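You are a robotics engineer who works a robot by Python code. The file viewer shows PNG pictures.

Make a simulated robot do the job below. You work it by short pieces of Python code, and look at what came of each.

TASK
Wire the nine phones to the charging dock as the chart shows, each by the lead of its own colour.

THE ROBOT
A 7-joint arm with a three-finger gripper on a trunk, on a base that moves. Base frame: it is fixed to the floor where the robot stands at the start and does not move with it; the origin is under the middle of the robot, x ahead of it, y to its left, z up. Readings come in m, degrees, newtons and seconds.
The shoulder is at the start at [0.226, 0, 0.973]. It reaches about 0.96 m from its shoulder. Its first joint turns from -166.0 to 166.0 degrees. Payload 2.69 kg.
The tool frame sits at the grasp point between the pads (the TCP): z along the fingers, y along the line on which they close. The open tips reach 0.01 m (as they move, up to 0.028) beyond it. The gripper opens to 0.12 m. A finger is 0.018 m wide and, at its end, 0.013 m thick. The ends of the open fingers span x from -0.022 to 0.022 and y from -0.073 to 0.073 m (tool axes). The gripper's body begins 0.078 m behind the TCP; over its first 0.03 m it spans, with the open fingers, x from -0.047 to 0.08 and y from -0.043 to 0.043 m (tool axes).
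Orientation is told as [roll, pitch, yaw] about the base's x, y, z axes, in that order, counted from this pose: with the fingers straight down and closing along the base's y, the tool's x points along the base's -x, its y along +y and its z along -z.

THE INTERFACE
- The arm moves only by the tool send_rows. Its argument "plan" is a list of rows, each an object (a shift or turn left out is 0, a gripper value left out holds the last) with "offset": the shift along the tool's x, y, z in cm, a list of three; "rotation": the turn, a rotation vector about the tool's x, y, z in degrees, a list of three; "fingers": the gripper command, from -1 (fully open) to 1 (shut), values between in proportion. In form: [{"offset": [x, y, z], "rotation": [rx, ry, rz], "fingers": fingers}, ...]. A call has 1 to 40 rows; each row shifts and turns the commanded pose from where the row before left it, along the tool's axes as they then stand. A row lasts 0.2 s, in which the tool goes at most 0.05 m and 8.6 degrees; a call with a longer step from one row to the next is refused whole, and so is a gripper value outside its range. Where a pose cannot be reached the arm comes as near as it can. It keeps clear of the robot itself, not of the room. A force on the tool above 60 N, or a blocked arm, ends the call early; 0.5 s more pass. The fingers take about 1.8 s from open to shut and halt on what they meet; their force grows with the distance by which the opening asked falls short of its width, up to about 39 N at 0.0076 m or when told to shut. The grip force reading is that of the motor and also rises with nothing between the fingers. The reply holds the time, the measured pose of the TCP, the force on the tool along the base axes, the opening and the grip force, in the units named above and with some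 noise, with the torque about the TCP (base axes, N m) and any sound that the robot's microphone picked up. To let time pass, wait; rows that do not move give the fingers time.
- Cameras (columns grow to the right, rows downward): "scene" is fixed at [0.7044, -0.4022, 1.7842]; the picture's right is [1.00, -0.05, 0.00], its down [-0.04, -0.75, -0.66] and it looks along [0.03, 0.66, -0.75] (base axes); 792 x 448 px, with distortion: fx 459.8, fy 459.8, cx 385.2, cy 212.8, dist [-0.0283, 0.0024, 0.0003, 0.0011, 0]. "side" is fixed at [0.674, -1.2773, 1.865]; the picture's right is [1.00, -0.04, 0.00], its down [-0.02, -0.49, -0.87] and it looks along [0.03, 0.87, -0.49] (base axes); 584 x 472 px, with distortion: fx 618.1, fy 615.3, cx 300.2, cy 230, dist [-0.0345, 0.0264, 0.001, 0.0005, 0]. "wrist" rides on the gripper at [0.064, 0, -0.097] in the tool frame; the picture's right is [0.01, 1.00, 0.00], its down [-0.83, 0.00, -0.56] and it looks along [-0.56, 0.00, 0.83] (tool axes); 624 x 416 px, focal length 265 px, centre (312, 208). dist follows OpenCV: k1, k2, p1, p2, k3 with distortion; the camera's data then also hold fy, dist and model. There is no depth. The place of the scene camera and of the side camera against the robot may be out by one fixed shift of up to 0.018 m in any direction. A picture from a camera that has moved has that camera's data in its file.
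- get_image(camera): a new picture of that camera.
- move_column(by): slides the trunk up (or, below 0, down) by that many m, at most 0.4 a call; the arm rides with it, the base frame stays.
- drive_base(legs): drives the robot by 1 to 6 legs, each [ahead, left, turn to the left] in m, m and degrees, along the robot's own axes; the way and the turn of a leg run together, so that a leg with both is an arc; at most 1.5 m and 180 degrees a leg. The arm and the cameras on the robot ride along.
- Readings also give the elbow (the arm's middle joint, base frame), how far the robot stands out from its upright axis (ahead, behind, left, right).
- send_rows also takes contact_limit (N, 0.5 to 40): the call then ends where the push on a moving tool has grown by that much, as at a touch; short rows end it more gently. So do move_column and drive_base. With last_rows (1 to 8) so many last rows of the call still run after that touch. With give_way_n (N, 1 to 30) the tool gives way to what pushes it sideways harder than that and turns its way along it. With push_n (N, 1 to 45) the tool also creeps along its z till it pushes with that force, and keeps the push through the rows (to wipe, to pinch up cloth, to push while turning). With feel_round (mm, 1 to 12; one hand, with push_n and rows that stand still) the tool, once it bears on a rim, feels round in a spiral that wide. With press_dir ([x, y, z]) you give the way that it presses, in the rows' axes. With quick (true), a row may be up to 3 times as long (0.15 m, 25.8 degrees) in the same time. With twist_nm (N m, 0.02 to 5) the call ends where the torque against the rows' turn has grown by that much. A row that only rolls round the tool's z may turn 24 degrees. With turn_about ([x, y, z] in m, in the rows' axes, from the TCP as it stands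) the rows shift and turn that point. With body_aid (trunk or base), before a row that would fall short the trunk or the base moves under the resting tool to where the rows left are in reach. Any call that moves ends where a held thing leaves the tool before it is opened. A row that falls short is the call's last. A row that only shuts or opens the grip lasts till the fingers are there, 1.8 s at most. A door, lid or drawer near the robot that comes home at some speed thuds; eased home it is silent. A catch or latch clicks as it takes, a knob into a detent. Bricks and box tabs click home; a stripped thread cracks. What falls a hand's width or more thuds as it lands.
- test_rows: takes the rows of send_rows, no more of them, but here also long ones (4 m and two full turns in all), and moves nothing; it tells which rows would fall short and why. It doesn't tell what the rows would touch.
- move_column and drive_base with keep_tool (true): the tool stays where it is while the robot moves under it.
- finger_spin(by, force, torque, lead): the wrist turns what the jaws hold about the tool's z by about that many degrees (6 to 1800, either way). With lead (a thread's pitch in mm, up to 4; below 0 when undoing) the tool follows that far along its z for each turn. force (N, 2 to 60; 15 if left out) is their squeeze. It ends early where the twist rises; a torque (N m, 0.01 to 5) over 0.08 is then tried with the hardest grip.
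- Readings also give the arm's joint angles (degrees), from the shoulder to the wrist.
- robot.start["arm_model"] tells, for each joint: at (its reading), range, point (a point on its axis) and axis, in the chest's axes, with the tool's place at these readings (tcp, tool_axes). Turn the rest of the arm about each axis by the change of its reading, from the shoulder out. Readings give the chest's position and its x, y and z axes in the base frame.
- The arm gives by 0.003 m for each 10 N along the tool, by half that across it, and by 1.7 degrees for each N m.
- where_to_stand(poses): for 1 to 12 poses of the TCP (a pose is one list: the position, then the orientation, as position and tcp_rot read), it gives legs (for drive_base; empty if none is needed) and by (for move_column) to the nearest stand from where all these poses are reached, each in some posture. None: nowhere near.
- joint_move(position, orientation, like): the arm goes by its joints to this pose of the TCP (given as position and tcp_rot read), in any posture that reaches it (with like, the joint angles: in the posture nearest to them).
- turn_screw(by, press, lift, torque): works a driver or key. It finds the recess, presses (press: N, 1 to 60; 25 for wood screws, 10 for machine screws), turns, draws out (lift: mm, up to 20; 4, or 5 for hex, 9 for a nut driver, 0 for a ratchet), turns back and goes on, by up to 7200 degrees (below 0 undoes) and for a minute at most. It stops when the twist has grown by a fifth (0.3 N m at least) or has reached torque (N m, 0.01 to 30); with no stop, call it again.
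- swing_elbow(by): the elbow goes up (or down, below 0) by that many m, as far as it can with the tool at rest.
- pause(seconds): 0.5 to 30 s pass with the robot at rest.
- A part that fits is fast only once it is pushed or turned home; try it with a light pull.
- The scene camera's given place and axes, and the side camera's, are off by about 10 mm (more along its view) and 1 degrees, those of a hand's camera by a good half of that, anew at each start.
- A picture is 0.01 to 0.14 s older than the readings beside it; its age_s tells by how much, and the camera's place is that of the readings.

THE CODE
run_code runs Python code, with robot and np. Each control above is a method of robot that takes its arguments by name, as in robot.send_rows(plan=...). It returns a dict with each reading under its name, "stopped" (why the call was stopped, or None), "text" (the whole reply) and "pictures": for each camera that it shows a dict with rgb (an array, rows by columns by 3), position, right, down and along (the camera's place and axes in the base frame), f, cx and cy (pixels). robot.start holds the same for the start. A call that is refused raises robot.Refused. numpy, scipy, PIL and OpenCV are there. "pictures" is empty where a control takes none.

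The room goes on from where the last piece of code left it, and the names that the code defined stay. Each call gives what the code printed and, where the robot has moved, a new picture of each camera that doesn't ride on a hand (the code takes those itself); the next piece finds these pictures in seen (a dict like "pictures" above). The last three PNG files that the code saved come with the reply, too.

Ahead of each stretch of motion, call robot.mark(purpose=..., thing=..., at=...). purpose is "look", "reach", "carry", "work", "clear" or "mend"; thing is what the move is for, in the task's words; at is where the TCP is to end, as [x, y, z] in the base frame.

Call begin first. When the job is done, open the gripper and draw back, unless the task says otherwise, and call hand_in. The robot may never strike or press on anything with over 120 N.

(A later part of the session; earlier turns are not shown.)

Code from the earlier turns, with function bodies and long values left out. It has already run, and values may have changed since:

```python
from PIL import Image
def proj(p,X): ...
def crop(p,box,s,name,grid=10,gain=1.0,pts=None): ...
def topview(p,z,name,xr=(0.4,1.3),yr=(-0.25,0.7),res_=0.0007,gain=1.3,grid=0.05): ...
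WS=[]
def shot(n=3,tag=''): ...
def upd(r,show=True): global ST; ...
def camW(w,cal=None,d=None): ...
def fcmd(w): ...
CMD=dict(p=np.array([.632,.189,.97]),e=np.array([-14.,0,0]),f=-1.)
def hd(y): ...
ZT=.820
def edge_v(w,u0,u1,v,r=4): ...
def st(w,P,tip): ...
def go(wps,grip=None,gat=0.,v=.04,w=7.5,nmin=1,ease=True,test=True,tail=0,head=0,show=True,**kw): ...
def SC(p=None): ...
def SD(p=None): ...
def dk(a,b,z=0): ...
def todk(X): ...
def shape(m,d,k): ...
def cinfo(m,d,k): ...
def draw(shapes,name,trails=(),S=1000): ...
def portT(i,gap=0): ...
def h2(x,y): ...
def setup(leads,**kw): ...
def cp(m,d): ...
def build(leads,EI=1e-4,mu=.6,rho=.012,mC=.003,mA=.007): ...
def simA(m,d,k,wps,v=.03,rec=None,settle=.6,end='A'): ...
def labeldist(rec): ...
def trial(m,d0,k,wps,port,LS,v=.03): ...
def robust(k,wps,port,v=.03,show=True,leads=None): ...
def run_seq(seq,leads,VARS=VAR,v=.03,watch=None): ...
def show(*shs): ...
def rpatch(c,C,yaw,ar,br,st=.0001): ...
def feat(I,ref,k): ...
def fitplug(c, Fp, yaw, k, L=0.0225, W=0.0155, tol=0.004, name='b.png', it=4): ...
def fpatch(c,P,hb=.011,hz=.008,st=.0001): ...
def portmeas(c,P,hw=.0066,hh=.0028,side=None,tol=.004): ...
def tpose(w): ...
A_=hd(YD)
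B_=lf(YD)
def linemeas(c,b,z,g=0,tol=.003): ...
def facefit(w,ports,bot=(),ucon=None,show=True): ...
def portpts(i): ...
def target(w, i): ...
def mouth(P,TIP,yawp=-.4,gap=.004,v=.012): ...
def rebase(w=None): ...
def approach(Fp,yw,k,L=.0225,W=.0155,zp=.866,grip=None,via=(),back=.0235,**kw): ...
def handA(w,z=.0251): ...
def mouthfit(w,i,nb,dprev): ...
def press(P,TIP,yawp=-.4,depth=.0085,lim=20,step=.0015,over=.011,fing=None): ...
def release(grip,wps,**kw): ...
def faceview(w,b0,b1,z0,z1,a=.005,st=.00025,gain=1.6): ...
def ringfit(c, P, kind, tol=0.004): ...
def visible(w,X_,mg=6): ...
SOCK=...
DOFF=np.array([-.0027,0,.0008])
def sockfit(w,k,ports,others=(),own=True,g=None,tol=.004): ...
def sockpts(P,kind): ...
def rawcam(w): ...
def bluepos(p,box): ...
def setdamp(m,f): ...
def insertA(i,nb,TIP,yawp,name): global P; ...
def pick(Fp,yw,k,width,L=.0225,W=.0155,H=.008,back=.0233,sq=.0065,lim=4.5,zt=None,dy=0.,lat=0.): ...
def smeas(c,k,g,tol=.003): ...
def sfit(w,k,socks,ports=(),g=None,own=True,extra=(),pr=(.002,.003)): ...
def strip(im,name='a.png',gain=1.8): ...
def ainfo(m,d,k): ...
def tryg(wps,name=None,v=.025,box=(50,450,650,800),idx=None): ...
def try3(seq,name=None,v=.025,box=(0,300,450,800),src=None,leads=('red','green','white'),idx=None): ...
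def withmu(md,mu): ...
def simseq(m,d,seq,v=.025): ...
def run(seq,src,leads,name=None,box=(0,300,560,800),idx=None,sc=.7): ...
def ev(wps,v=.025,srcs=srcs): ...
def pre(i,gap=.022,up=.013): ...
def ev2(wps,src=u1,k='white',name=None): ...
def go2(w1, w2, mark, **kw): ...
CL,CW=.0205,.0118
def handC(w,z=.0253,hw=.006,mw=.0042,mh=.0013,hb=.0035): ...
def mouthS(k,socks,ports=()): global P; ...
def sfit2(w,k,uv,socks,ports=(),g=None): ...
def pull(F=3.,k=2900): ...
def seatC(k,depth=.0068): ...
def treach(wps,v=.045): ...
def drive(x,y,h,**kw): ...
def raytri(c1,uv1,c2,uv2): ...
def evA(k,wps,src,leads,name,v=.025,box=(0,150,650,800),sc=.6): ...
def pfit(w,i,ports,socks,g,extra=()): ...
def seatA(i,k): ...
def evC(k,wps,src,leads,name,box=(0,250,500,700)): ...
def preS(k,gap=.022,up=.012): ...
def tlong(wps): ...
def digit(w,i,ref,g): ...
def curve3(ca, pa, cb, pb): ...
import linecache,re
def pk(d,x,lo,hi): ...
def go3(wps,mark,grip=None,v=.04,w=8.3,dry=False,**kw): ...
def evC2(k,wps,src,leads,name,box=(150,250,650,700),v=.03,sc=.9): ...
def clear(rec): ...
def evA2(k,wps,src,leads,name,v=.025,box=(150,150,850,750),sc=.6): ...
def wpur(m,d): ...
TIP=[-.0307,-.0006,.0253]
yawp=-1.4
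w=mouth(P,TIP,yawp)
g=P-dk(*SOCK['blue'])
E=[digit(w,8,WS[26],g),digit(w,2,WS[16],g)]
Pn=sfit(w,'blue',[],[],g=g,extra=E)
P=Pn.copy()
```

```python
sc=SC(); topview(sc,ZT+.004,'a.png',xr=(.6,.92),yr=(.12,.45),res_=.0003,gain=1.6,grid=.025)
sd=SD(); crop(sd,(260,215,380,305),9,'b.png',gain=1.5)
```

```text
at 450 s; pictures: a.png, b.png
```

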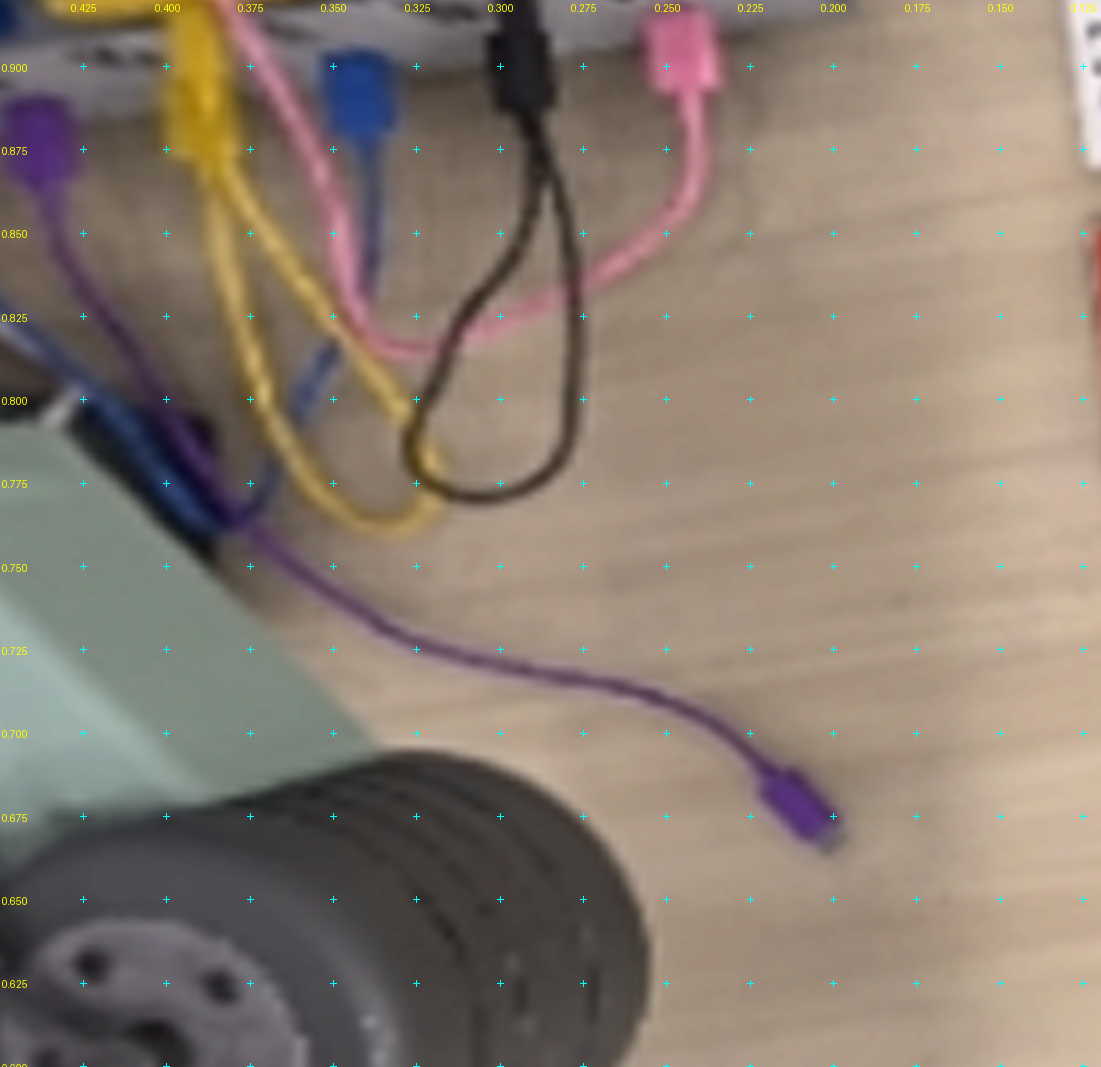

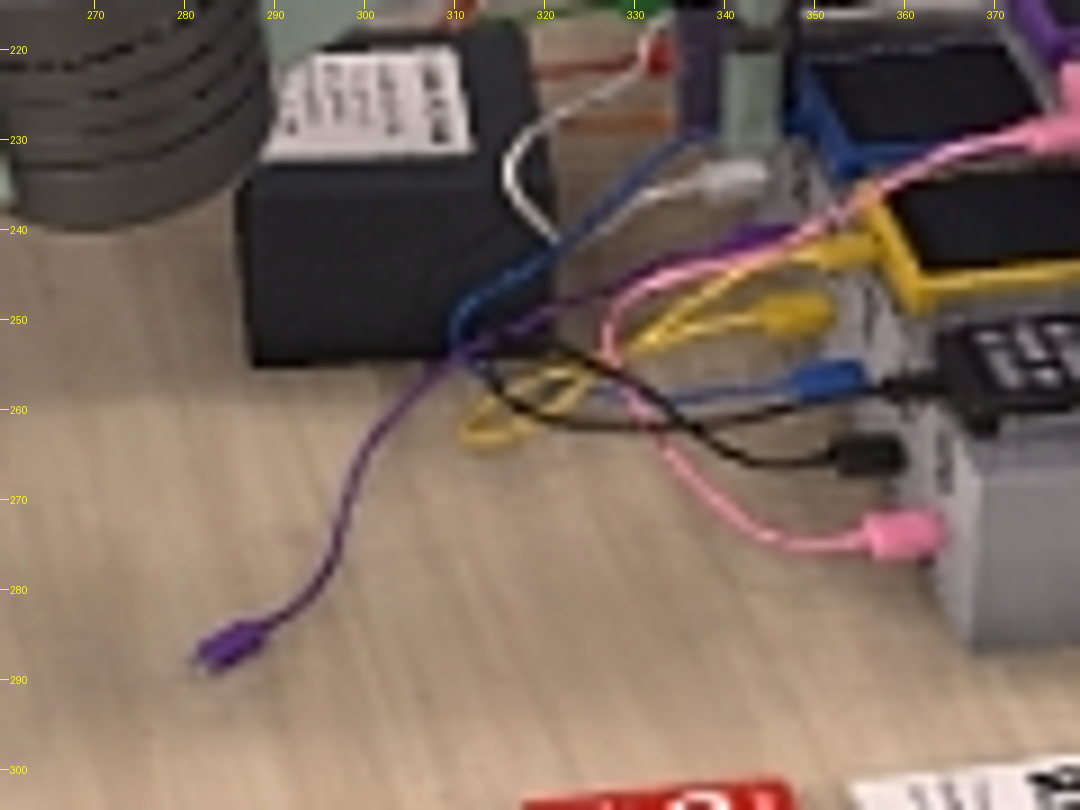

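```python
p0=CMD['p'].copy()
Fp=np.array([.6715,.2035,ZT+.0065]); yw=-136.
gp=Fp-hd(yw)*.0235; gp[2]=.905
wp_=[(p0+[0,0,.02]-A_*.001,None),(p0+[0,0,.065]-A_*.010-B_*.006,6),(np.array([.79,.345,1.005]),-40),(np.array([.708,.245,.968]),-108),(gp,yw)]
go3(wp_,None,dry=True)
robot.mark(purpose='clear',thing='blue small plug in the blue phone',at=[float(x) for x in p0+[0,0,.065]])
r=upd(robot.send_rows(plan=[{'fingers':fcmd(.021)}]))
r=go3(wp_,dict(purpose='reach',thing='purple small plug',at=[float(gp[0]),float(gp[1]),.849]),grip=fcmd(.021))
w=shot(4,'h')
Fp,yw=fitplug(camW(w),Fp,yw,'purple',CL,CW,tol=.007); print(Fp,yw)
crop(w,(0,0,624,416),2,'a.png',grid=50,gain=1.2)
```

```text
21 rows every row is in reach
t 450.3 p [0.8642, 0.418, 0.921] rot [0.4, 0.3, 9.6] F [-1.0, -0.2, 0.2] grip 0.0207 0.0 q [10.8, 100.5, -84.3, 66.5, -82.1, 99.3, -132.6] el [0.6456, 0.1408, 1.0906]  
21 rows every row is in reach
t 455.0 p [0.6861, 0.2191, 0.9067] rot [0.0, 0.2, -136.3] F [0.0, -0.5, 0.6] grip 0.0207 0.0 q [56.6, 107.0, -80.6, 120.9, -70.7, 88.9, 22.1] el [0.509, -0.0996, 1.1344]  
front [0.6704 0.2052 0.8265] yaw -137.1 W 0.0116 L 0.0219 scatter 0.00001
[0.6704 0.2052 0.8265] -137.0756075268876
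at 455 s; pictures: scene, side, b.png, a.png
```

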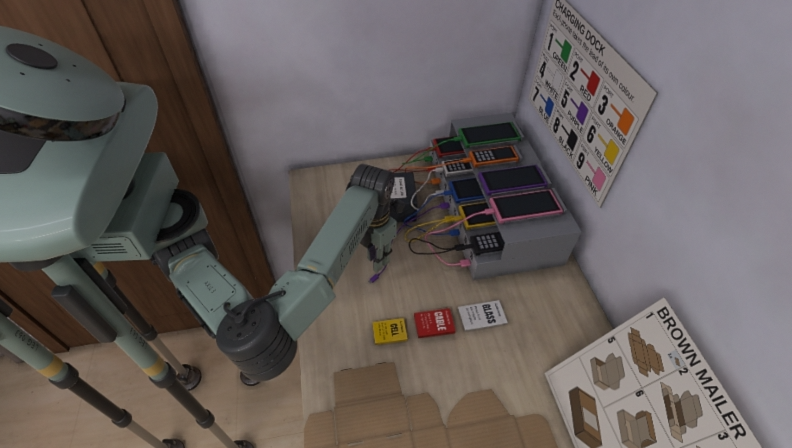

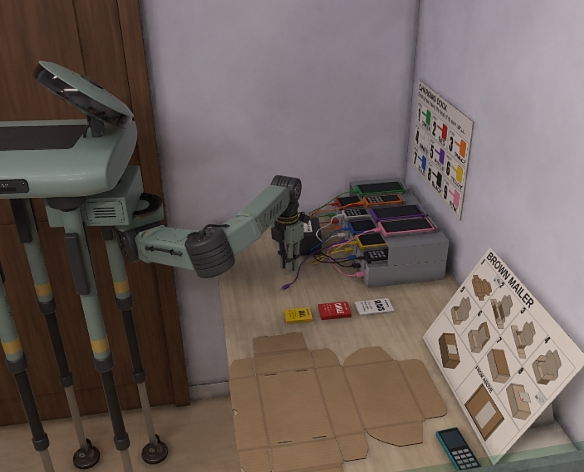

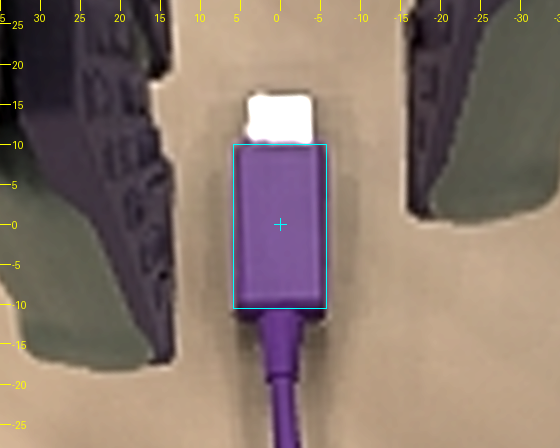

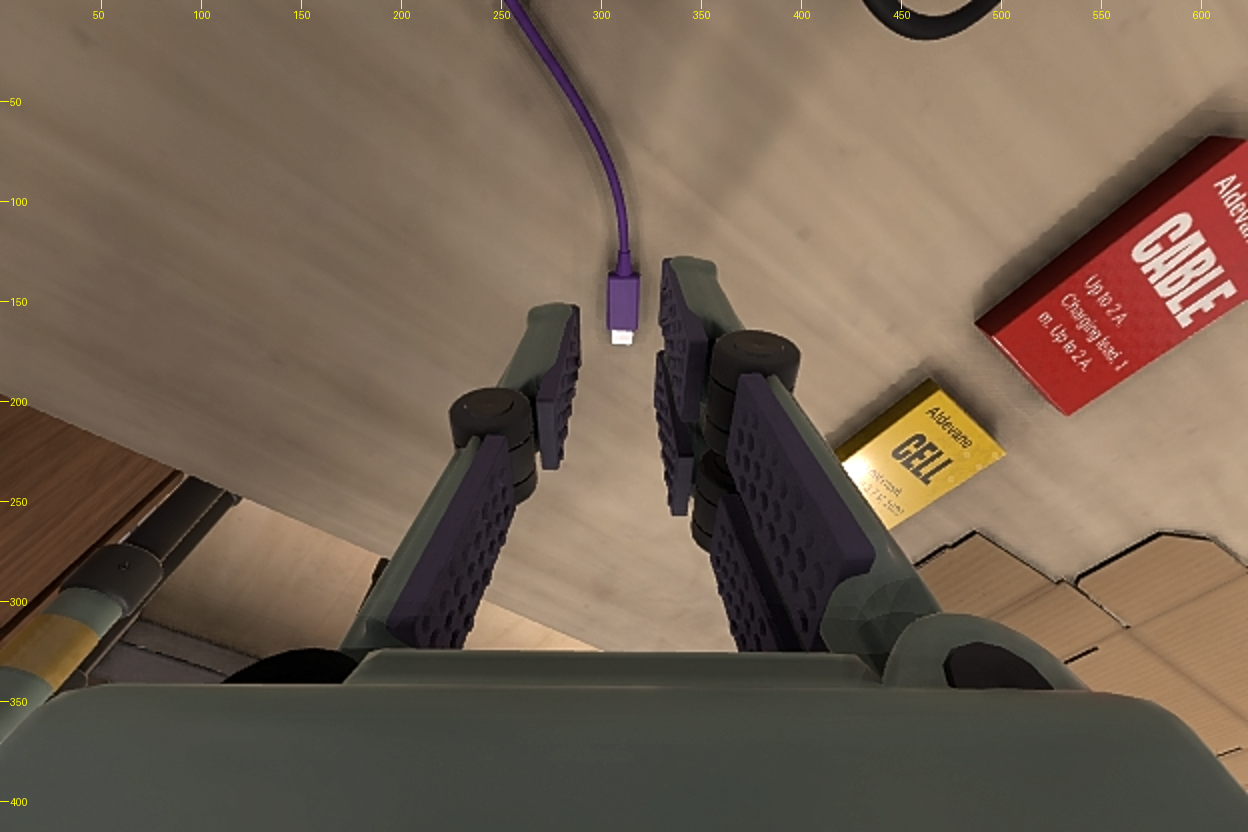

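```python
Fp,yw=approach(Fp,yw,'purple',L=CL,W=CW,zp=.862,back=.0235,v=.025); print(Fp,yw)
assert abs(yw+137)<3
w=pick(Fp,yw,'purple',.0118,L=CL,W=CW,H=.0065,back=.0235,sq=.007)
TIP=handC(w,.0253+w['lift']); print(TIP,w['lift'])
crop(w,(270,150,350,240),8,'a.png',gain=1.6)
```

```text
t 455.8 p [0.6896, 0.2182, 0.8629] rot [0.0, -0.1, -136.9] F [-0.4, 0.0, -0.1] grip 0.0207 0.1 q [55.9, 104.5, -86.1, 122.3, -75.6, 85.5, 23.5] el [0.515, -0.0947, 1.116]  
front [0.6706 0.2055 0.8265] yaw -136.7 W 0.0117 L 0.0227 scatter 0.00002
[0.6706 0.2055 0.8265] -136.69628577328115
t 458.1 p [0.6884, 0.2179, 0.8483] rot [0.0, 0.0, -136.9] F [-0.8, 0.3, 0.2] grip 0.0207 0.1 q [55.8, 103.6, -87.8, 122.7, -77.3, 84.4, 23.8] el [0.517, -0.098, 1.1108] STOP stopped in row 9: the force on the tool changed by as much as was asked; the commanded pose now lies on the row's line, as far along as the tool got
front [0.6725 0.2047 0.8251] yaw -136.7 W 0.0118 L 0.0234 scatter 0.00001
front in hand [-0.0227 -0.0012  0.0219] yaw 0.3
t 459.0 p [0.6892, 0.2182, 0.8478] rot [0.0, 0.0, -136.9] F [1.4, -1.2, -0.1] grip 0.0121 31.6 q [55.8, 103.6, -87.8, 122.9, -77.3, 84.4, 23.9] el [0.5164, -0.0994, 1.109]  
metal 301.4 314.5 [-0.0273 -0.0003  0.024 ] w 0.0077
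rear 299.7 320.6 [-0.005   0.0007  0.0223] w 0.0112
front 295.5 319.6 [-0.0198 -0.0006  0.0223] w 0.0137
front v 208.2 x -0.0224 yaw -4.8
[np.float64(-0.029210943424410024), np.float64(-0.0002812040056580584), 0.0253] 0.0
at 459 s; pictures: scene, side, b.png, a.png
```

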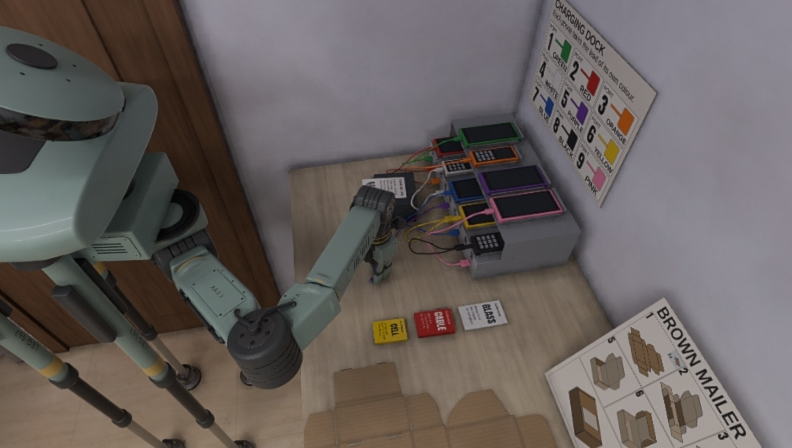

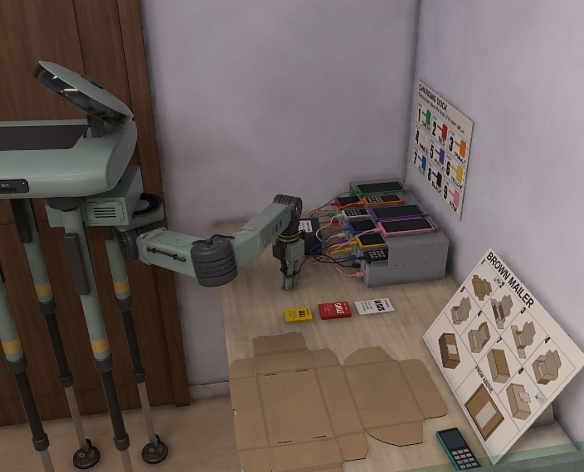

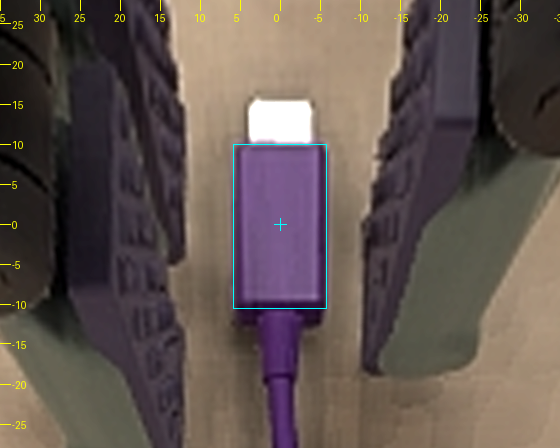

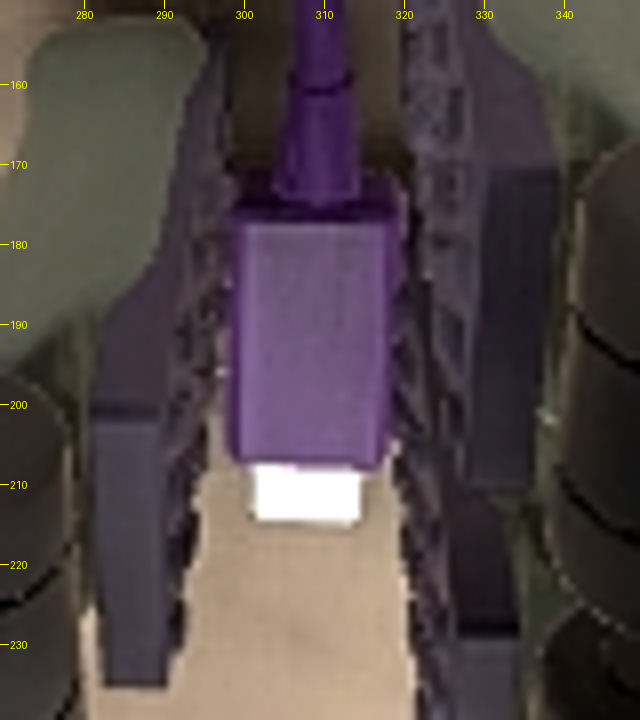

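```python
ims=[]
for i,x in enumerate(WS):
    if x['tag']=='pull' and x['grip'] is not None and x['grip']<.0135:
        j=max(k for k in range(i) if WS[k]['tag'] in('mouth','preS'))
        print(i,j,np.round(x['tp'],3),round(x['grip'],4),round(edge_v(WS[j],304,312,208.5),1))
        ims+= [WS[j],x]
tiles=[Image.fromarray(np.clip(x['rgb'][190:245,285:345].astype(float)*1.8,0,255).astype(np.uint8)).resize((240,220),Image.BICUBIC) for x in ims]
n=len(tiles)//2; im=Image.new('RGB',(240*n,440))
for k,t in enumerate(tiles): im.paste(t,(240*(k//2),220*(k%2)))
im.save('a.png'); print(round(edge_v(w,304,312,208.5),1))
```

```text
41 39 [0.893 0.241 0.923] 0.0093 209.5
42 39 [0.894 0.239 0.922] 0.0093 209.5
61 59 [0.944 0.294 0.987] 0.012 208.8
62 59 [0.942 0.294 0.988] 0.012 208.8
92 90 [0.842 0.595 0.922] 0.0119 210.4
109 107 [0.853 0.507 0.921] 0.0085 212.3
117 115 [0.919 0.471 0.986] 0.0093 210.6
125 123 [0.906 0.559 0.986] 0.0124 209.3
142 140 [0.882 0.33  0.92 ] 0.0116 209.4
159 157 [0.867 0.419 0.921] 0.0122 210.5
208.2
at 459 s; pictures: none, as the robot has not moved
```

```python
for i in list(range(33,43))+list(range(52,63)):
    x=WS[i]; print(i,x['tag'],np.round(x['tp'],4),x['grip'],round(edge_v(x,304,312,207.5),1))
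im.save('a.png')
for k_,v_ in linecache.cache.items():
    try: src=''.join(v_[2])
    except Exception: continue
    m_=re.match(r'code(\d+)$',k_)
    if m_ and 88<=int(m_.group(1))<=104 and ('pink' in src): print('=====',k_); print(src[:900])
```

```text
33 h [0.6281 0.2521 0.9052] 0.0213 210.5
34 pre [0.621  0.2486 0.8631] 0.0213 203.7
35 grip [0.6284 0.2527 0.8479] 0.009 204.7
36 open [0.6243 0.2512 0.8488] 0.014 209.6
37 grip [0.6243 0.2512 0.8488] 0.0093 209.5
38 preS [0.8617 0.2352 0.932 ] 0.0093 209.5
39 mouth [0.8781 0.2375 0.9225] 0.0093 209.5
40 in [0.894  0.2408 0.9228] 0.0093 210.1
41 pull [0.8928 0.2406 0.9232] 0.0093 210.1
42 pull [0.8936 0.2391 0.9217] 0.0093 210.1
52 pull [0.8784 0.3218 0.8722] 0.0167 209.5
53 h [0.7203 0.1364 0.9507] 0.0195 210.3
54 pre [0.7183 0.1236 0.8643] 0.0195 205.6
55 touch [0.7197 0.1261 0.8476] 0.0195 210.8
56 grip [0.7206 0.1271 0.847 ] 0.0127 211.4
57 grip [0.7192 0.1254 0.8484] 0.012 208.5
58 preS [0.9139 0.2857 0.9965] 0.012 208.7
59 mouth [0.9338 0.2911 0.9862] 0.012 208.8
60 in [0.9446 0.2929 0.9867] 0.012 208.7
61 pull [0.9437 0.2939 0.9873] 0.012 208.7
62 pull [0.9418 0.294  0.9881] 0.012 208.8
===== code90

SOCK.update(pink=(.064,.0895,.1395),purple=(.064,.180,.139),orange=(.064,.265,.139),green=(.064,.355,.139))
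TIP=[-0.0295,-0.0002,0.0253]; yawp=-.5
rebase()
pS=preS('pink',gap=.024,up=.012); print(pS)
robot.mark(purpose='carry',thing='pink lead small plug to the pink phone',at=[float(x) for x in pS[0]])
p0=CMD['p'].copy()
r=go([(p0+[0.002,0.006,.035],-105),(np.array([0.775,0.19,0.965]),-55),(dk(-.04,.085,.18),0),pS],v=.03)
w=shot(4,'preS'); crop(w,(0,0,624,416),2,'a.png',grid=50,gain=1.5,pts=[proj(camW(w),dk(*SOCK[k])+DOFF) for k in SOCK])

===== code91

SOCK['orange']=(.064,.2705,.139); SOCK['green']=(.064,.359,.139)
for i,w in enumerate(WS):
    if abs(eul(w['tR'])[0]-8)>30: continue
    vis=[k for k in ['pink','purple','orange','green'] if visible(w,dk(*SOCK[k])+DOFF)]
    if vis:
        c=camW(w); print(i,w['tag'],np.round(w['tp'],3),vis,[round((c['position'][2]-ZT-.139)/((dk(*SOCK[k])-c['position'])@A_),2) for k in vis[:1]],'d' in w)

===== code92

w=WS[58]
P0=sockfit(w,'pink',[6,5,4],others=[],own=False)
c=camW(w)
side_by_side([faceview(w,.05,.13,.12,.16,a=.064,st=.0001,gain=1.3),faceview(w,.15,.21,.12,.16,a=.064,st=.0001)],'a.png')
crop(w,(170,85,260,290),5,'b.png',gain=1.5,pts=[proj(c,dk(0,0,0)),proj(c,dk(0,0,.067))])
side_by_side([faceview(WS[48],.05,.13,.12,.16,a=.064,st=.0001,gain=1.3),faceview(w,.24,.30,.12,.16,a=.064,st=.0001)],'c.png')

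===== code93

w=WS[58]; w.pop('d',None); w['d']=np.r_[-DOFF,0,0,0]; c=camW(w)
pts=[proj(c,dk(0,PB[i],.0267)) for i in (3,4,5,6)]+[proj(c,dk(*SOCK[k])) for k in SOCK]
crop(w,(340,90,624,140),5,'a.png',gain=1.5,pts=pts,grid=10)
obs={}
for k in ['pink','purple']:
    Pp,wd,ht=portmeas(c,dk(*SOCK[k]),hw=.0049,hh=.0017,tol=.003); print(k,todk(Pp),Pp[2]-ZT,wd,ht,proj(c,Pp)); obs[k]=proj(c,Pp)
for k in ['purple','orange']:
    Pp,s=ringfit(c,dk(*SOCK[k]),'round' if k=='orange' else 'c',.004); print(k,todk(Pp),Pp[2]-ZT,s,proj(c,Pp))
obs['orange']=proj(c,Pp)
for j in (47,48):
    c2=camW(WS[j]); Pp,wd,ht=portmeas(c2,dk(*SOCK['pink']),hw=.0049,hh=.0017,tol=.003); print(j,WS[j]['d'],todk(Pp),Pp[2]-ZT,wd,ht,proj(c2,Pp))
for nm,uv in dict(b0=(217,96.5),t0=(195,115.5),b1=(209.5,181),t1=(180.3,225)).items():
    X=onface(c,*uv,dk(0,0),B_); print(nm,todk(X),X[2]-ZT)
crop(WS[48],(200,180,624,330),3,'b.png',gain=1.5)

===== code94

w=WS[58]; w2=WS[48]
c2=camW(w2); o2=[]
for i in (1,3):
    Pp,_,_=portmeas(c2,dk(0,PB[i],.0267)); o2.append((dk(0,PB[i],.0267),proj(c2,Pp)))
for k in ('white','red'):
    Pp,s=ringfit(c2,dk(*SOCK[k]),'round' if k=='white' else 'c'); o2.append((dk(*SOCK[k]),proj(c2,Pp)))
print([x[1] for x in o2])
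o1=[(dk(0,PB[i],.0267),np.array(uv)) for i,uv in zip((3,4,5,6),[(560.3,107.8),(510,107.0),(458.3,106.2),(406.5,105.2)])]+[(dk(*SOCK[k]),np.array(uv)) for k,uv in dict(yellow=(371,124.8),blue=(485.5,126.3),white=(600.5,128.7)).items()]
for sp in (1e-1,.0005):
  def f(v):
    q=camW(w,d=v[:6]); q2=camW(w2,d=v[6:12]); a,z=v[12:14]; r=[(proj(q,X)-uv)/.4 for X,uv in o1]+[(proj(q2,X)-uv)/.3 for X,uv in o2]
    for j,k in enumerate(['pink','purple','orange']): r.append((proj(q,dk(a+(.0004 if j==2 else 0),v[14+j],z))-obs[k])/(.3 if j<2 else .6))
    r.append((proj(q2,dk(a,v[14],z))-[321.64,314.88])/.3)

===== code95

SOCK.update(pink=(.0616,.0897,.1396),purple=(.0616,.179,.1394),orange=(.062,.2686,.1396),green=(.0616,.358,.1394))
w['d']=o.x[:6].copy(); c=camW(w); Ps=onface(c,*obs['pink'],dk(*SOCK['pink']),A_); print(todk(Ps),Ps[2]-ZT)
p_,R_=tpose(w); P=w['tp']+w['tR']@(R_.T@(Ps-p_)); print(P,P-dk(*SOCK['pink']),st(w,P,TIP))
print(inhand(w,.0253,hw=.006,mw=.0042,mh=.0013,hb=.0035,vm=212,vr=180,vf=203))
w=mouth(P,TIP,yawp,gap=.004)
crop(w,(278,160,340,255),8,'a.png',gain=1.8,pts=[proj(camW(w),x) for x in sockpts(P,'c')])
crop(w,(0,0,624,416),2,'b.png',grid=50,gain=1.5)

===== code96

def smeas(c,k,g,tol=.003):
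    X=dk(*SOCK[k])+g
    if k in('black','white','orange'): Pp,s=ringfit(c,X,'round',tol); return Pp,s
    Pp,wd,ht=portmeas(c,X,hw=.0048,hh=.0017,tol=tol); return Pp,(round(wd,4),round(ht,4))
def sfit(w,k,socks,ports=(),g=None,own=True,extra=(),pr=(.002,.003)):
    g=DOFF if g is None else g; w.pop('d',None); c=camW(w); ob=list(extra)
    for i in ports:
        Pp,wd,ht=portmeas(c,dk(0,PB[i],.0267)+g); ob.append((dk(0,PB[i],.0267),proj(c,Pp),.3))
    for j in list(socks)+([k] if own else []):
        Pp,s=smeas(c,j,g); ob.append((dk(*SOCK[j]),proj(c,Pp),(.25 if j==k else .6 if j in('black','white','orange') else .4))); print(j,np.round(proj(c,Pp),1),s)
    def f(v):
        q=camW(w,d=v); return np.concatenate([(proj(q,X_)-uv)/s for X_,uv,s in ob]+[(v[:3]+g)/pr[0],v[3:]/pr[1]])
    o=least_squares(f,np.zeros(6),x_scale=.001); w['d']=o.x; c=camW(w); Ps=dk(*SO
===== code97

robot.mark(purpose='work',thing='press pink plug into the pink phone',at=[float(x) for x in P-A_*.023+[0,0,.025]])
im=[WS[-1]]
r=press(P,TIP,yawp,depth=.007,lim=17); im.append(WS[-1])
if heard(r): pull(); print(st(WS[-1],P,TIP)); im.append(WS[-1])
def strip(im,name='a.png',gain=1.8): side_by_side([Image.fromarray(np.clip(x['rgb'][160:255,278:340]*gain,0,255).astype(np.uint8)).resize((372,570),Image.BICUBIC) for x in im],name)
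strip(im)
at 459 s; pictures: none, as the robot has not moved
```

```python
TIP=[-.0291,-.0003,.0253]; yawp=-1.3
rebase(); p0=CMD['p'].copy()
wpu=[(p0+[.003,.008,.04],-133),(np.array([.735,.285,.985]),-62),(np.array([.81,.347,1.02]),0),preS('purple',.02,.012)]
print(tlong(wpu),wpu[-1])
robot.mark(purpose='carry',thing='purple small plug to the purple phone',at=[float(x) for x in dk(*SOCK['purple'])-A_*.023+[0,0,.025]])
r=go(wpu,v=.028)
w=shot(4,'preS')
crop(w,(0,0,624,416),2,'b.png',grid=50,gain=1.3)
print(handC(w,.0253))
sd=SD(); crop(sd,(270,195,410,290),8,'c.png',gain=1.4)
P=sfit(w,'purple',[],[],g=DOFF+B_*.001); print(P-dk(*SOCK['purple']),st(w,P,TIP))
crop(w,(270,160,350,250),9,'a.png',gain=1.8,pts=[proj(camW(w),x) for x in sockpts(dk(*SOCK['purple']),'c')])
```

```text
(9, 'every row is in reach') (array([0.9017, 0.3783, 0.9972]), 7.85)
t 464.4 p [0.9032, 0.381, 0.9975] rot [-0.4, 0.2, 7.9] F [1.5, -0.2, -0.3] grip 0.0123 31.9 q [7.6, 106.6, -83.6, 50.6, -81.1, 105.7, -142.7] el [0.6361, 0.1616, 1.1324]  
metal 300.1 314.7 [-0.0273 -0.0006  0.024 ] w 0.0086
rear 298.5 322.3 [-0.005   0.0008  0.0223] w 0.0128
front 295.7 317.5 [-0.0198 -0.0011  0.0223] w 0.0125
front v 207.6 x -0.0220 yaw -7.5
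[np.float64(-0.028757308084145713), np.float64(-0.0005936782020532732), 0.0253]
purple [305.7 234. ] (np.float64(0.0091), np.float64(0.003))
d [ 0.0026 -0.0017 -0.0011 -0.0001  0.0001 -0.0001] res [-0. -0.] sock [0.0616 0.179 ] 0.13940756179838287
[-0.0026  0.0017  0.0011] (array([-22.77,   1.34,   8.85]), array([ 7.98,  0.23, -0.45]))
at 464 s; pictures: scene, side, b.png, c.png, a.png
```

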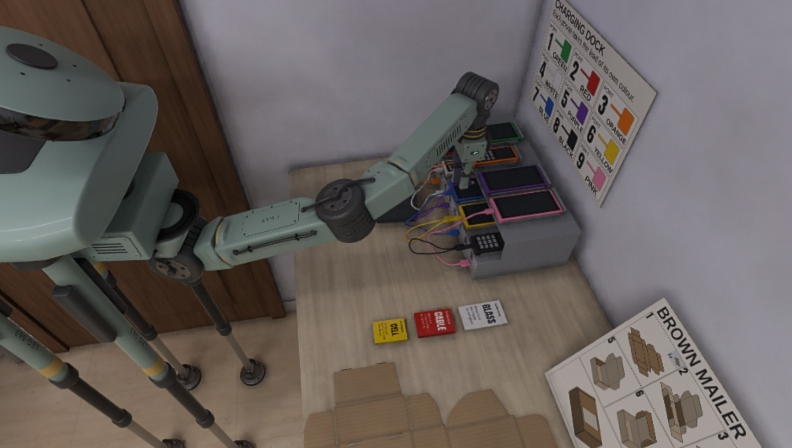

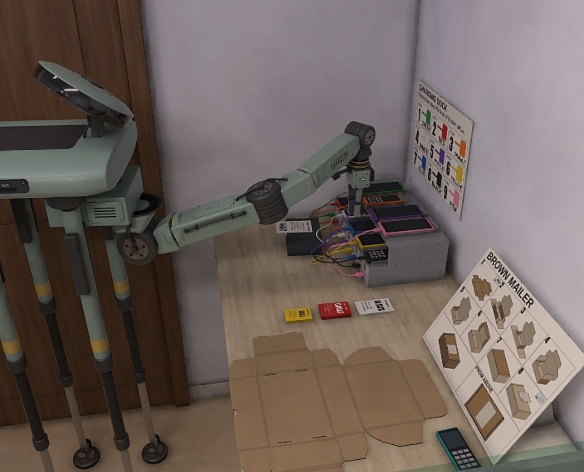

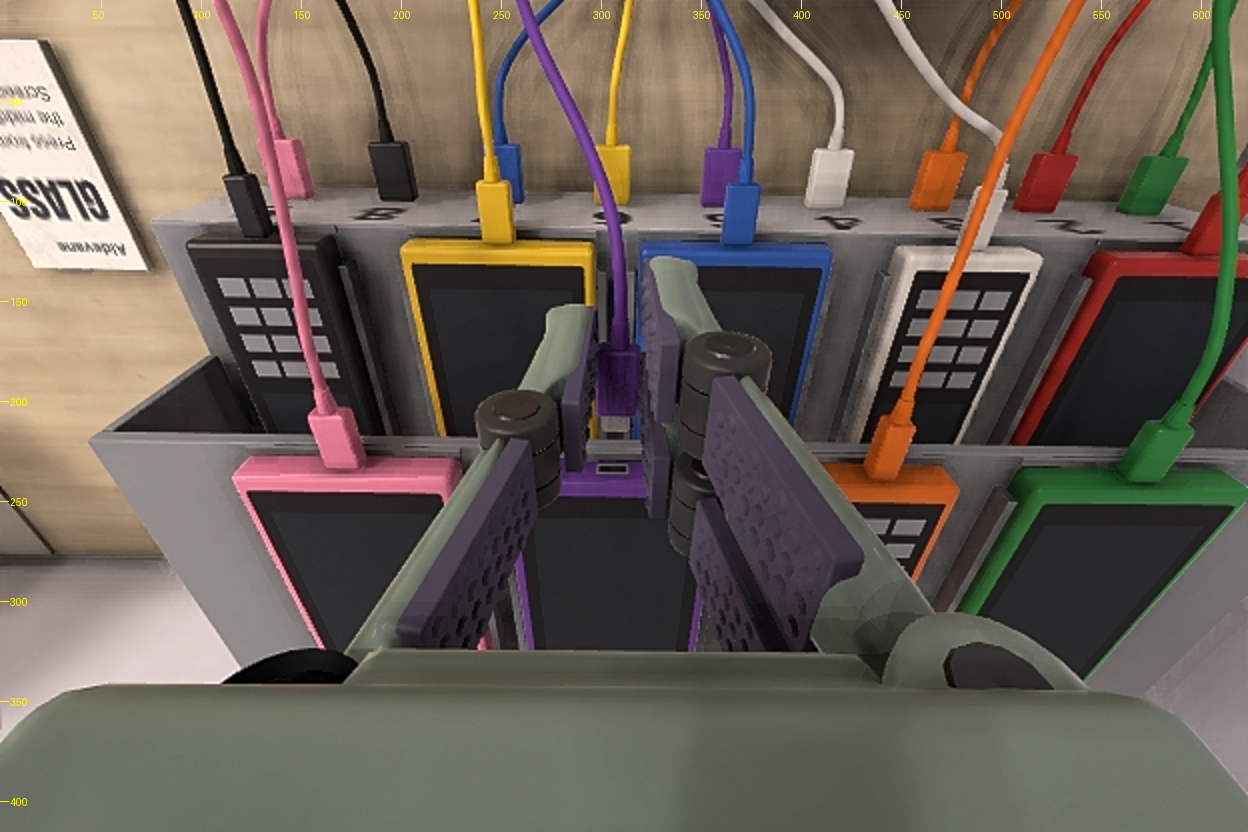

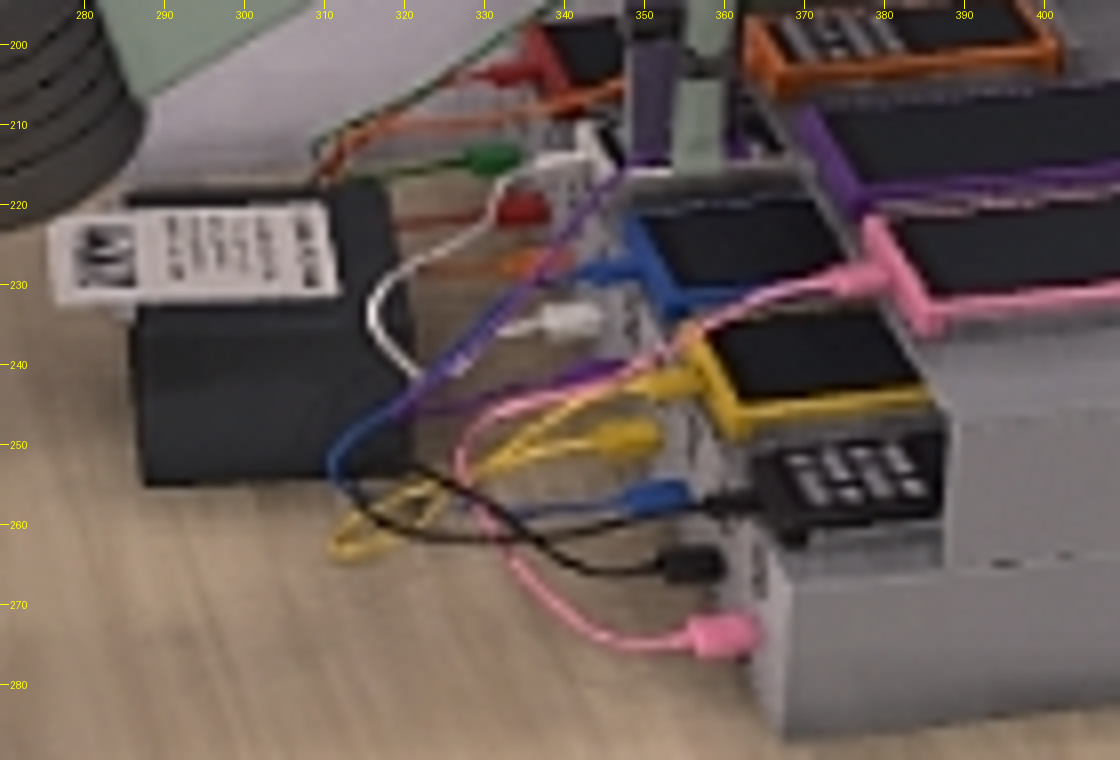

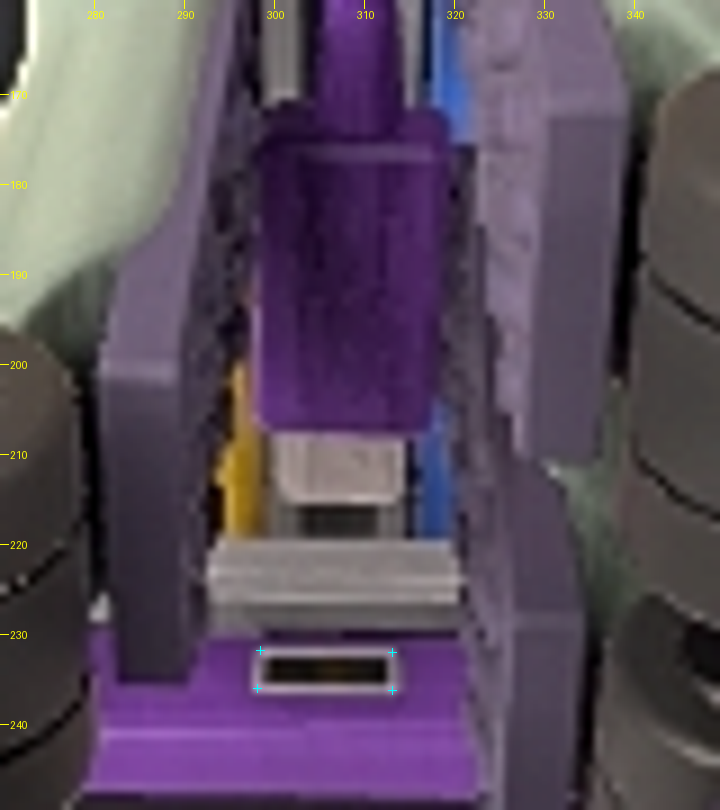

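```python
TIP=[-.0288,-.0006,.0253]; yawp=-1.7
g=DOFF+B_*.001
for i,r_ in [(8,26),(8,58),(4,73),(4,58),(4,114),(2,16),(2,58),(2,122),(2,114)]:
    if 'd' in WS[r_]:
        print(r_,WS[r_]['tag'],end=' '); o=digit(w,i,WS[r_],g); print('     ',o[1])
```

```text
26 pre8 digit 8 0.46 0.08 4.85
      [192.941  103.8753]
58 preS digit 8 0.42 11.38 4.8
      [187.4443 107.31  ]
73 mouth digit 4 0.83 4.87 -1.76
      [419.9439 110.4422]
58 preS digit 4 0.86 3.61 0.08
      [421.6887 110.0929]
114 preS digit 4 0.73 3.57 -2.14
      [418.9445 110.0194]
16 pre2 digit 2 0.79 3.84 -3.7
      [534.0316 112.6882]
58 preS digit 2 0.18 2.64 -5.89
      [530.3591 112.2407]
122 preS digit 2 0.74 3.35 -3.24
      [534.1789 112.5426]
114 preS digit 2 0.85 2.4 -2.4
      [534.4055 112.259 ]
at 464 s; pictures: none, as the robot has not moved
```

```python
c=camW(w)
def fe(k): return [dk(SOCK[k][0]-.0003,SOCK[k][1]+s*.0057,SOCK[k][2]+.003) for s in(-1,1)]
crop(w,(145,195,200,250),10,'a.png',gain=1.2,pts=[proj(c,x) for x in fe('pink')])
crop(w,(550,200,605,255),10,'b.png',gain=1.8,pts=[proj(c,x) for x in fe('green')])
crop(w,(225,80,390,135),8,'c.png',gain=1.3,pts=[proj(c,x) for x in fe('yellow')+fe('blue')])
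print([np.round(proj(c,x),1) for k in('pink','green','yellow','blue') for x in fe(k)])
```

```text
[array([161.8, 234.1]), array([179.2, 234.5]), array([564.1, 241.2]), array([581. , 241.5]), array([239.7, 118.8]), array([255.2, 119.2]), array([360.4, 121.5]), array([375.7, 121.8])]
at 464 s; pictures: a.png, b.png, c.png
```

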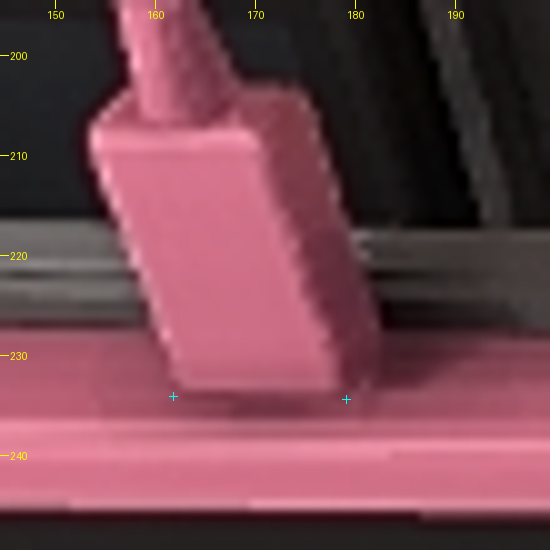

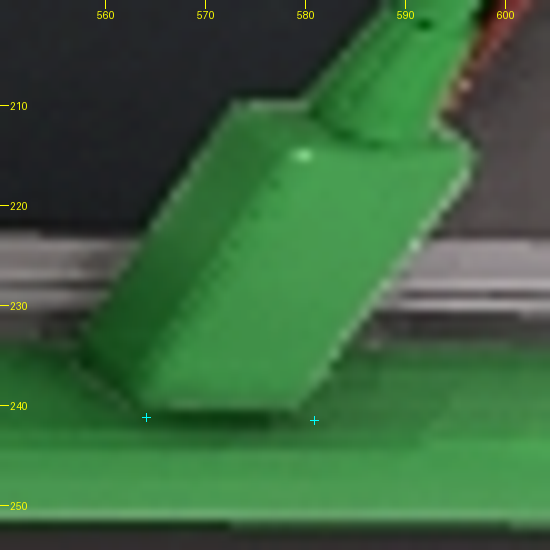

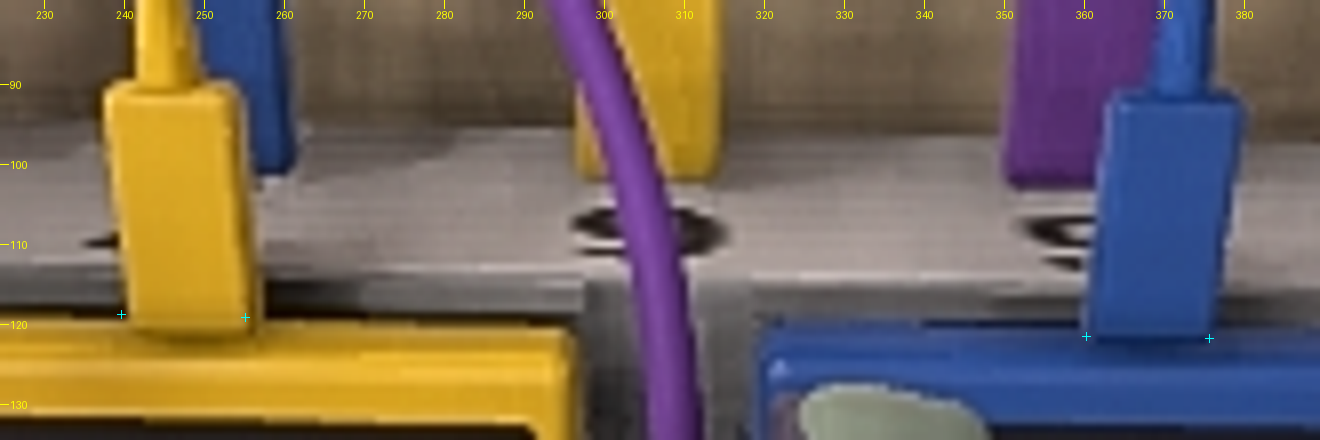

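```python
w=mouthS('purple',[],[])
c=camW(w)
ims=[]
crop(w,(135,195,190,250),8,'b.png',gain=1.2,pts=[proj(c,x) for x in fe('pink')])
crop(w,(565,200,620,255),8,'c.png',gain=1.8,pts=[proj(c,x) for x in fe('green')])
```

```text
t 465.4 p [0.9227, 0.3824, 0.9871] rot [0.5, -0.2, 9.4] F [0.0, -0.5, -0.6] grip 0.0123 31.9 q [4.6, 105.7, -84.6, 43.5, -82.5, 104.5, -148.5] el [0.6351, 0.1792, 1.1244]  
tip-port (array([-1.78, -0.46,  0.07]), array([ 9.36, -0.1 ,  0.44]))
purple [306.4 217.9] (np.float64(0.0092), np.float64(0.0029))
d [ 0.0015 -0.0009 -0.0018  0.      0.0001  0.0001] res [ 0. -0.] sock [0.0616 0.179 ] 0.13941279339586954
[ 0.001  -0.0008  0.0007] (array([-2.71,  0.51, -0.61]), array([ 9.36, -0.1 ,  0.44]))
at 465 s; pictures: scene, side, a.png, b.png, c.png
```

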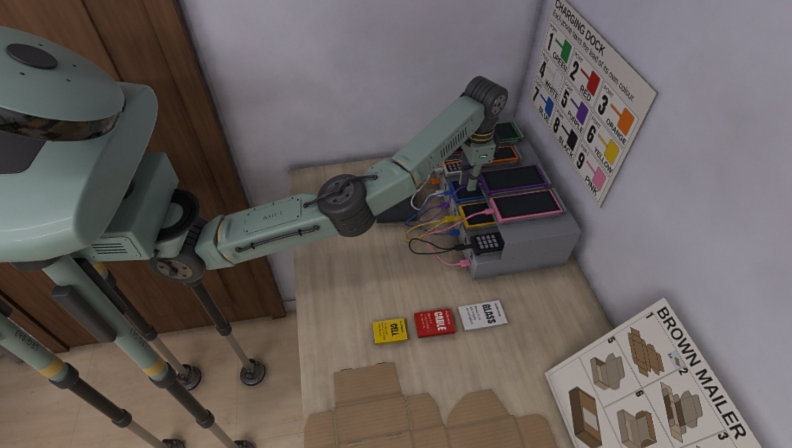

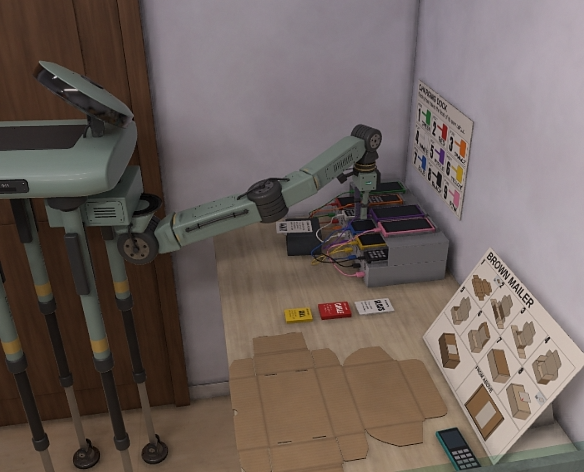

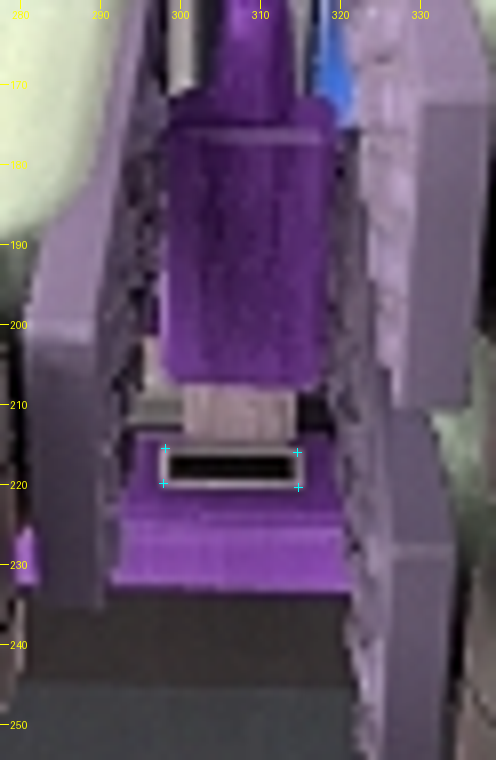

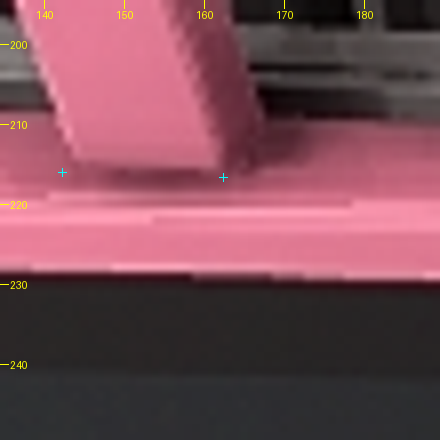

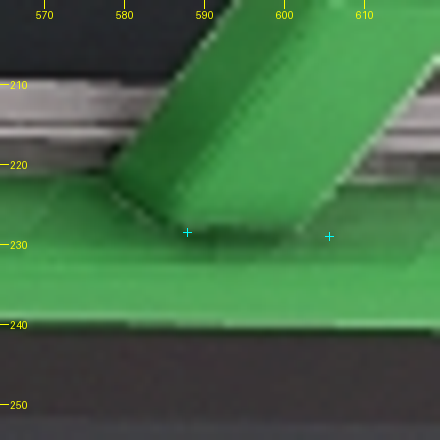

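```python
fc=lambda k: dk(SOCK[k][0]-.0009,SOCK[k][1],SOCK[k][2]+.003)
Pn=sfit(w,'purple',[],[],g=P-dk(*SOCK['purple']),extra=[(fc('pink'),np.array([153.2,215.2]),.6),(fc('green'),np.array([594.7,228.2]),.6)])
print(Pn-P,st(w,Pn,TIP))
assert np.linalg.norm(Pn-P)<.002
P=Pn.copy()
r=seatC('purple')
```

```text
purple [306.4 217.9] (np.float64(0.0093), np.float64(0.0029))
d [ 0.0008 -0.001  -0.0007  0.0003  0.      0.0012] res [ 0.1  0.3  0.2 -0.  -0.1 -0.1] sock [0.0616 0.179 ] 0.13943713635685806
[ 0.0008  0.0001 -0.001 ] (array([-3.47,  0.48,  0.42]), array([ 9.36, -0.1 ,  0.44]))
t 468.3 p [0.9324, 0.3837, 0.9877] rot [-0.4, 1.0, 9.6] F [-5.7, -2.6, 0.1] grip 0.0123 32.6 q [-0.9, 105.8, -86.5, 33.2, -83.9, 106.2, -154.0] el [0.6345, 0.2141, 1.1252] STOP stopped in row 12: the force on the tool changed by as much as was asked; the commanded pose now lies on the row's line, as far along as the tool got
['heard: snap'] [-0.04, 0.1, -0.01]
tip-port (array([4.81, 1.17, 0.35]), array([ 9.64,  1.  , -0.47]))
t 469.8 p [0.9304, 0.3813, 0.9867] rot [-0.1, -0.1, 9.7] F [1.4, 1.1, -0.4] grip 0.0123 31.8 q [1.8, 105.8, -85.7, 38.2, -83.5, 104.8, -151.6] el [0.636, 0.1945, 1.1263]  
t 470.5 p [0.9303, 0.3812, 0.9866] rot [0.0, -0.3, 9.7] F [4.1, 2.4, 0.0] grip 0.0123 31.6 q [2.2, 105.8, -85.6, 38.8, -83.5, 104.6, -151.4] el [0.6359, 0.1918, 1.1242]  
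pull 3.5
(array([3.64, 0.03, 0.94]), array([ 9.75, -0.35, -0.08]))
at 471 s; pictures: scene, side, a.png
```

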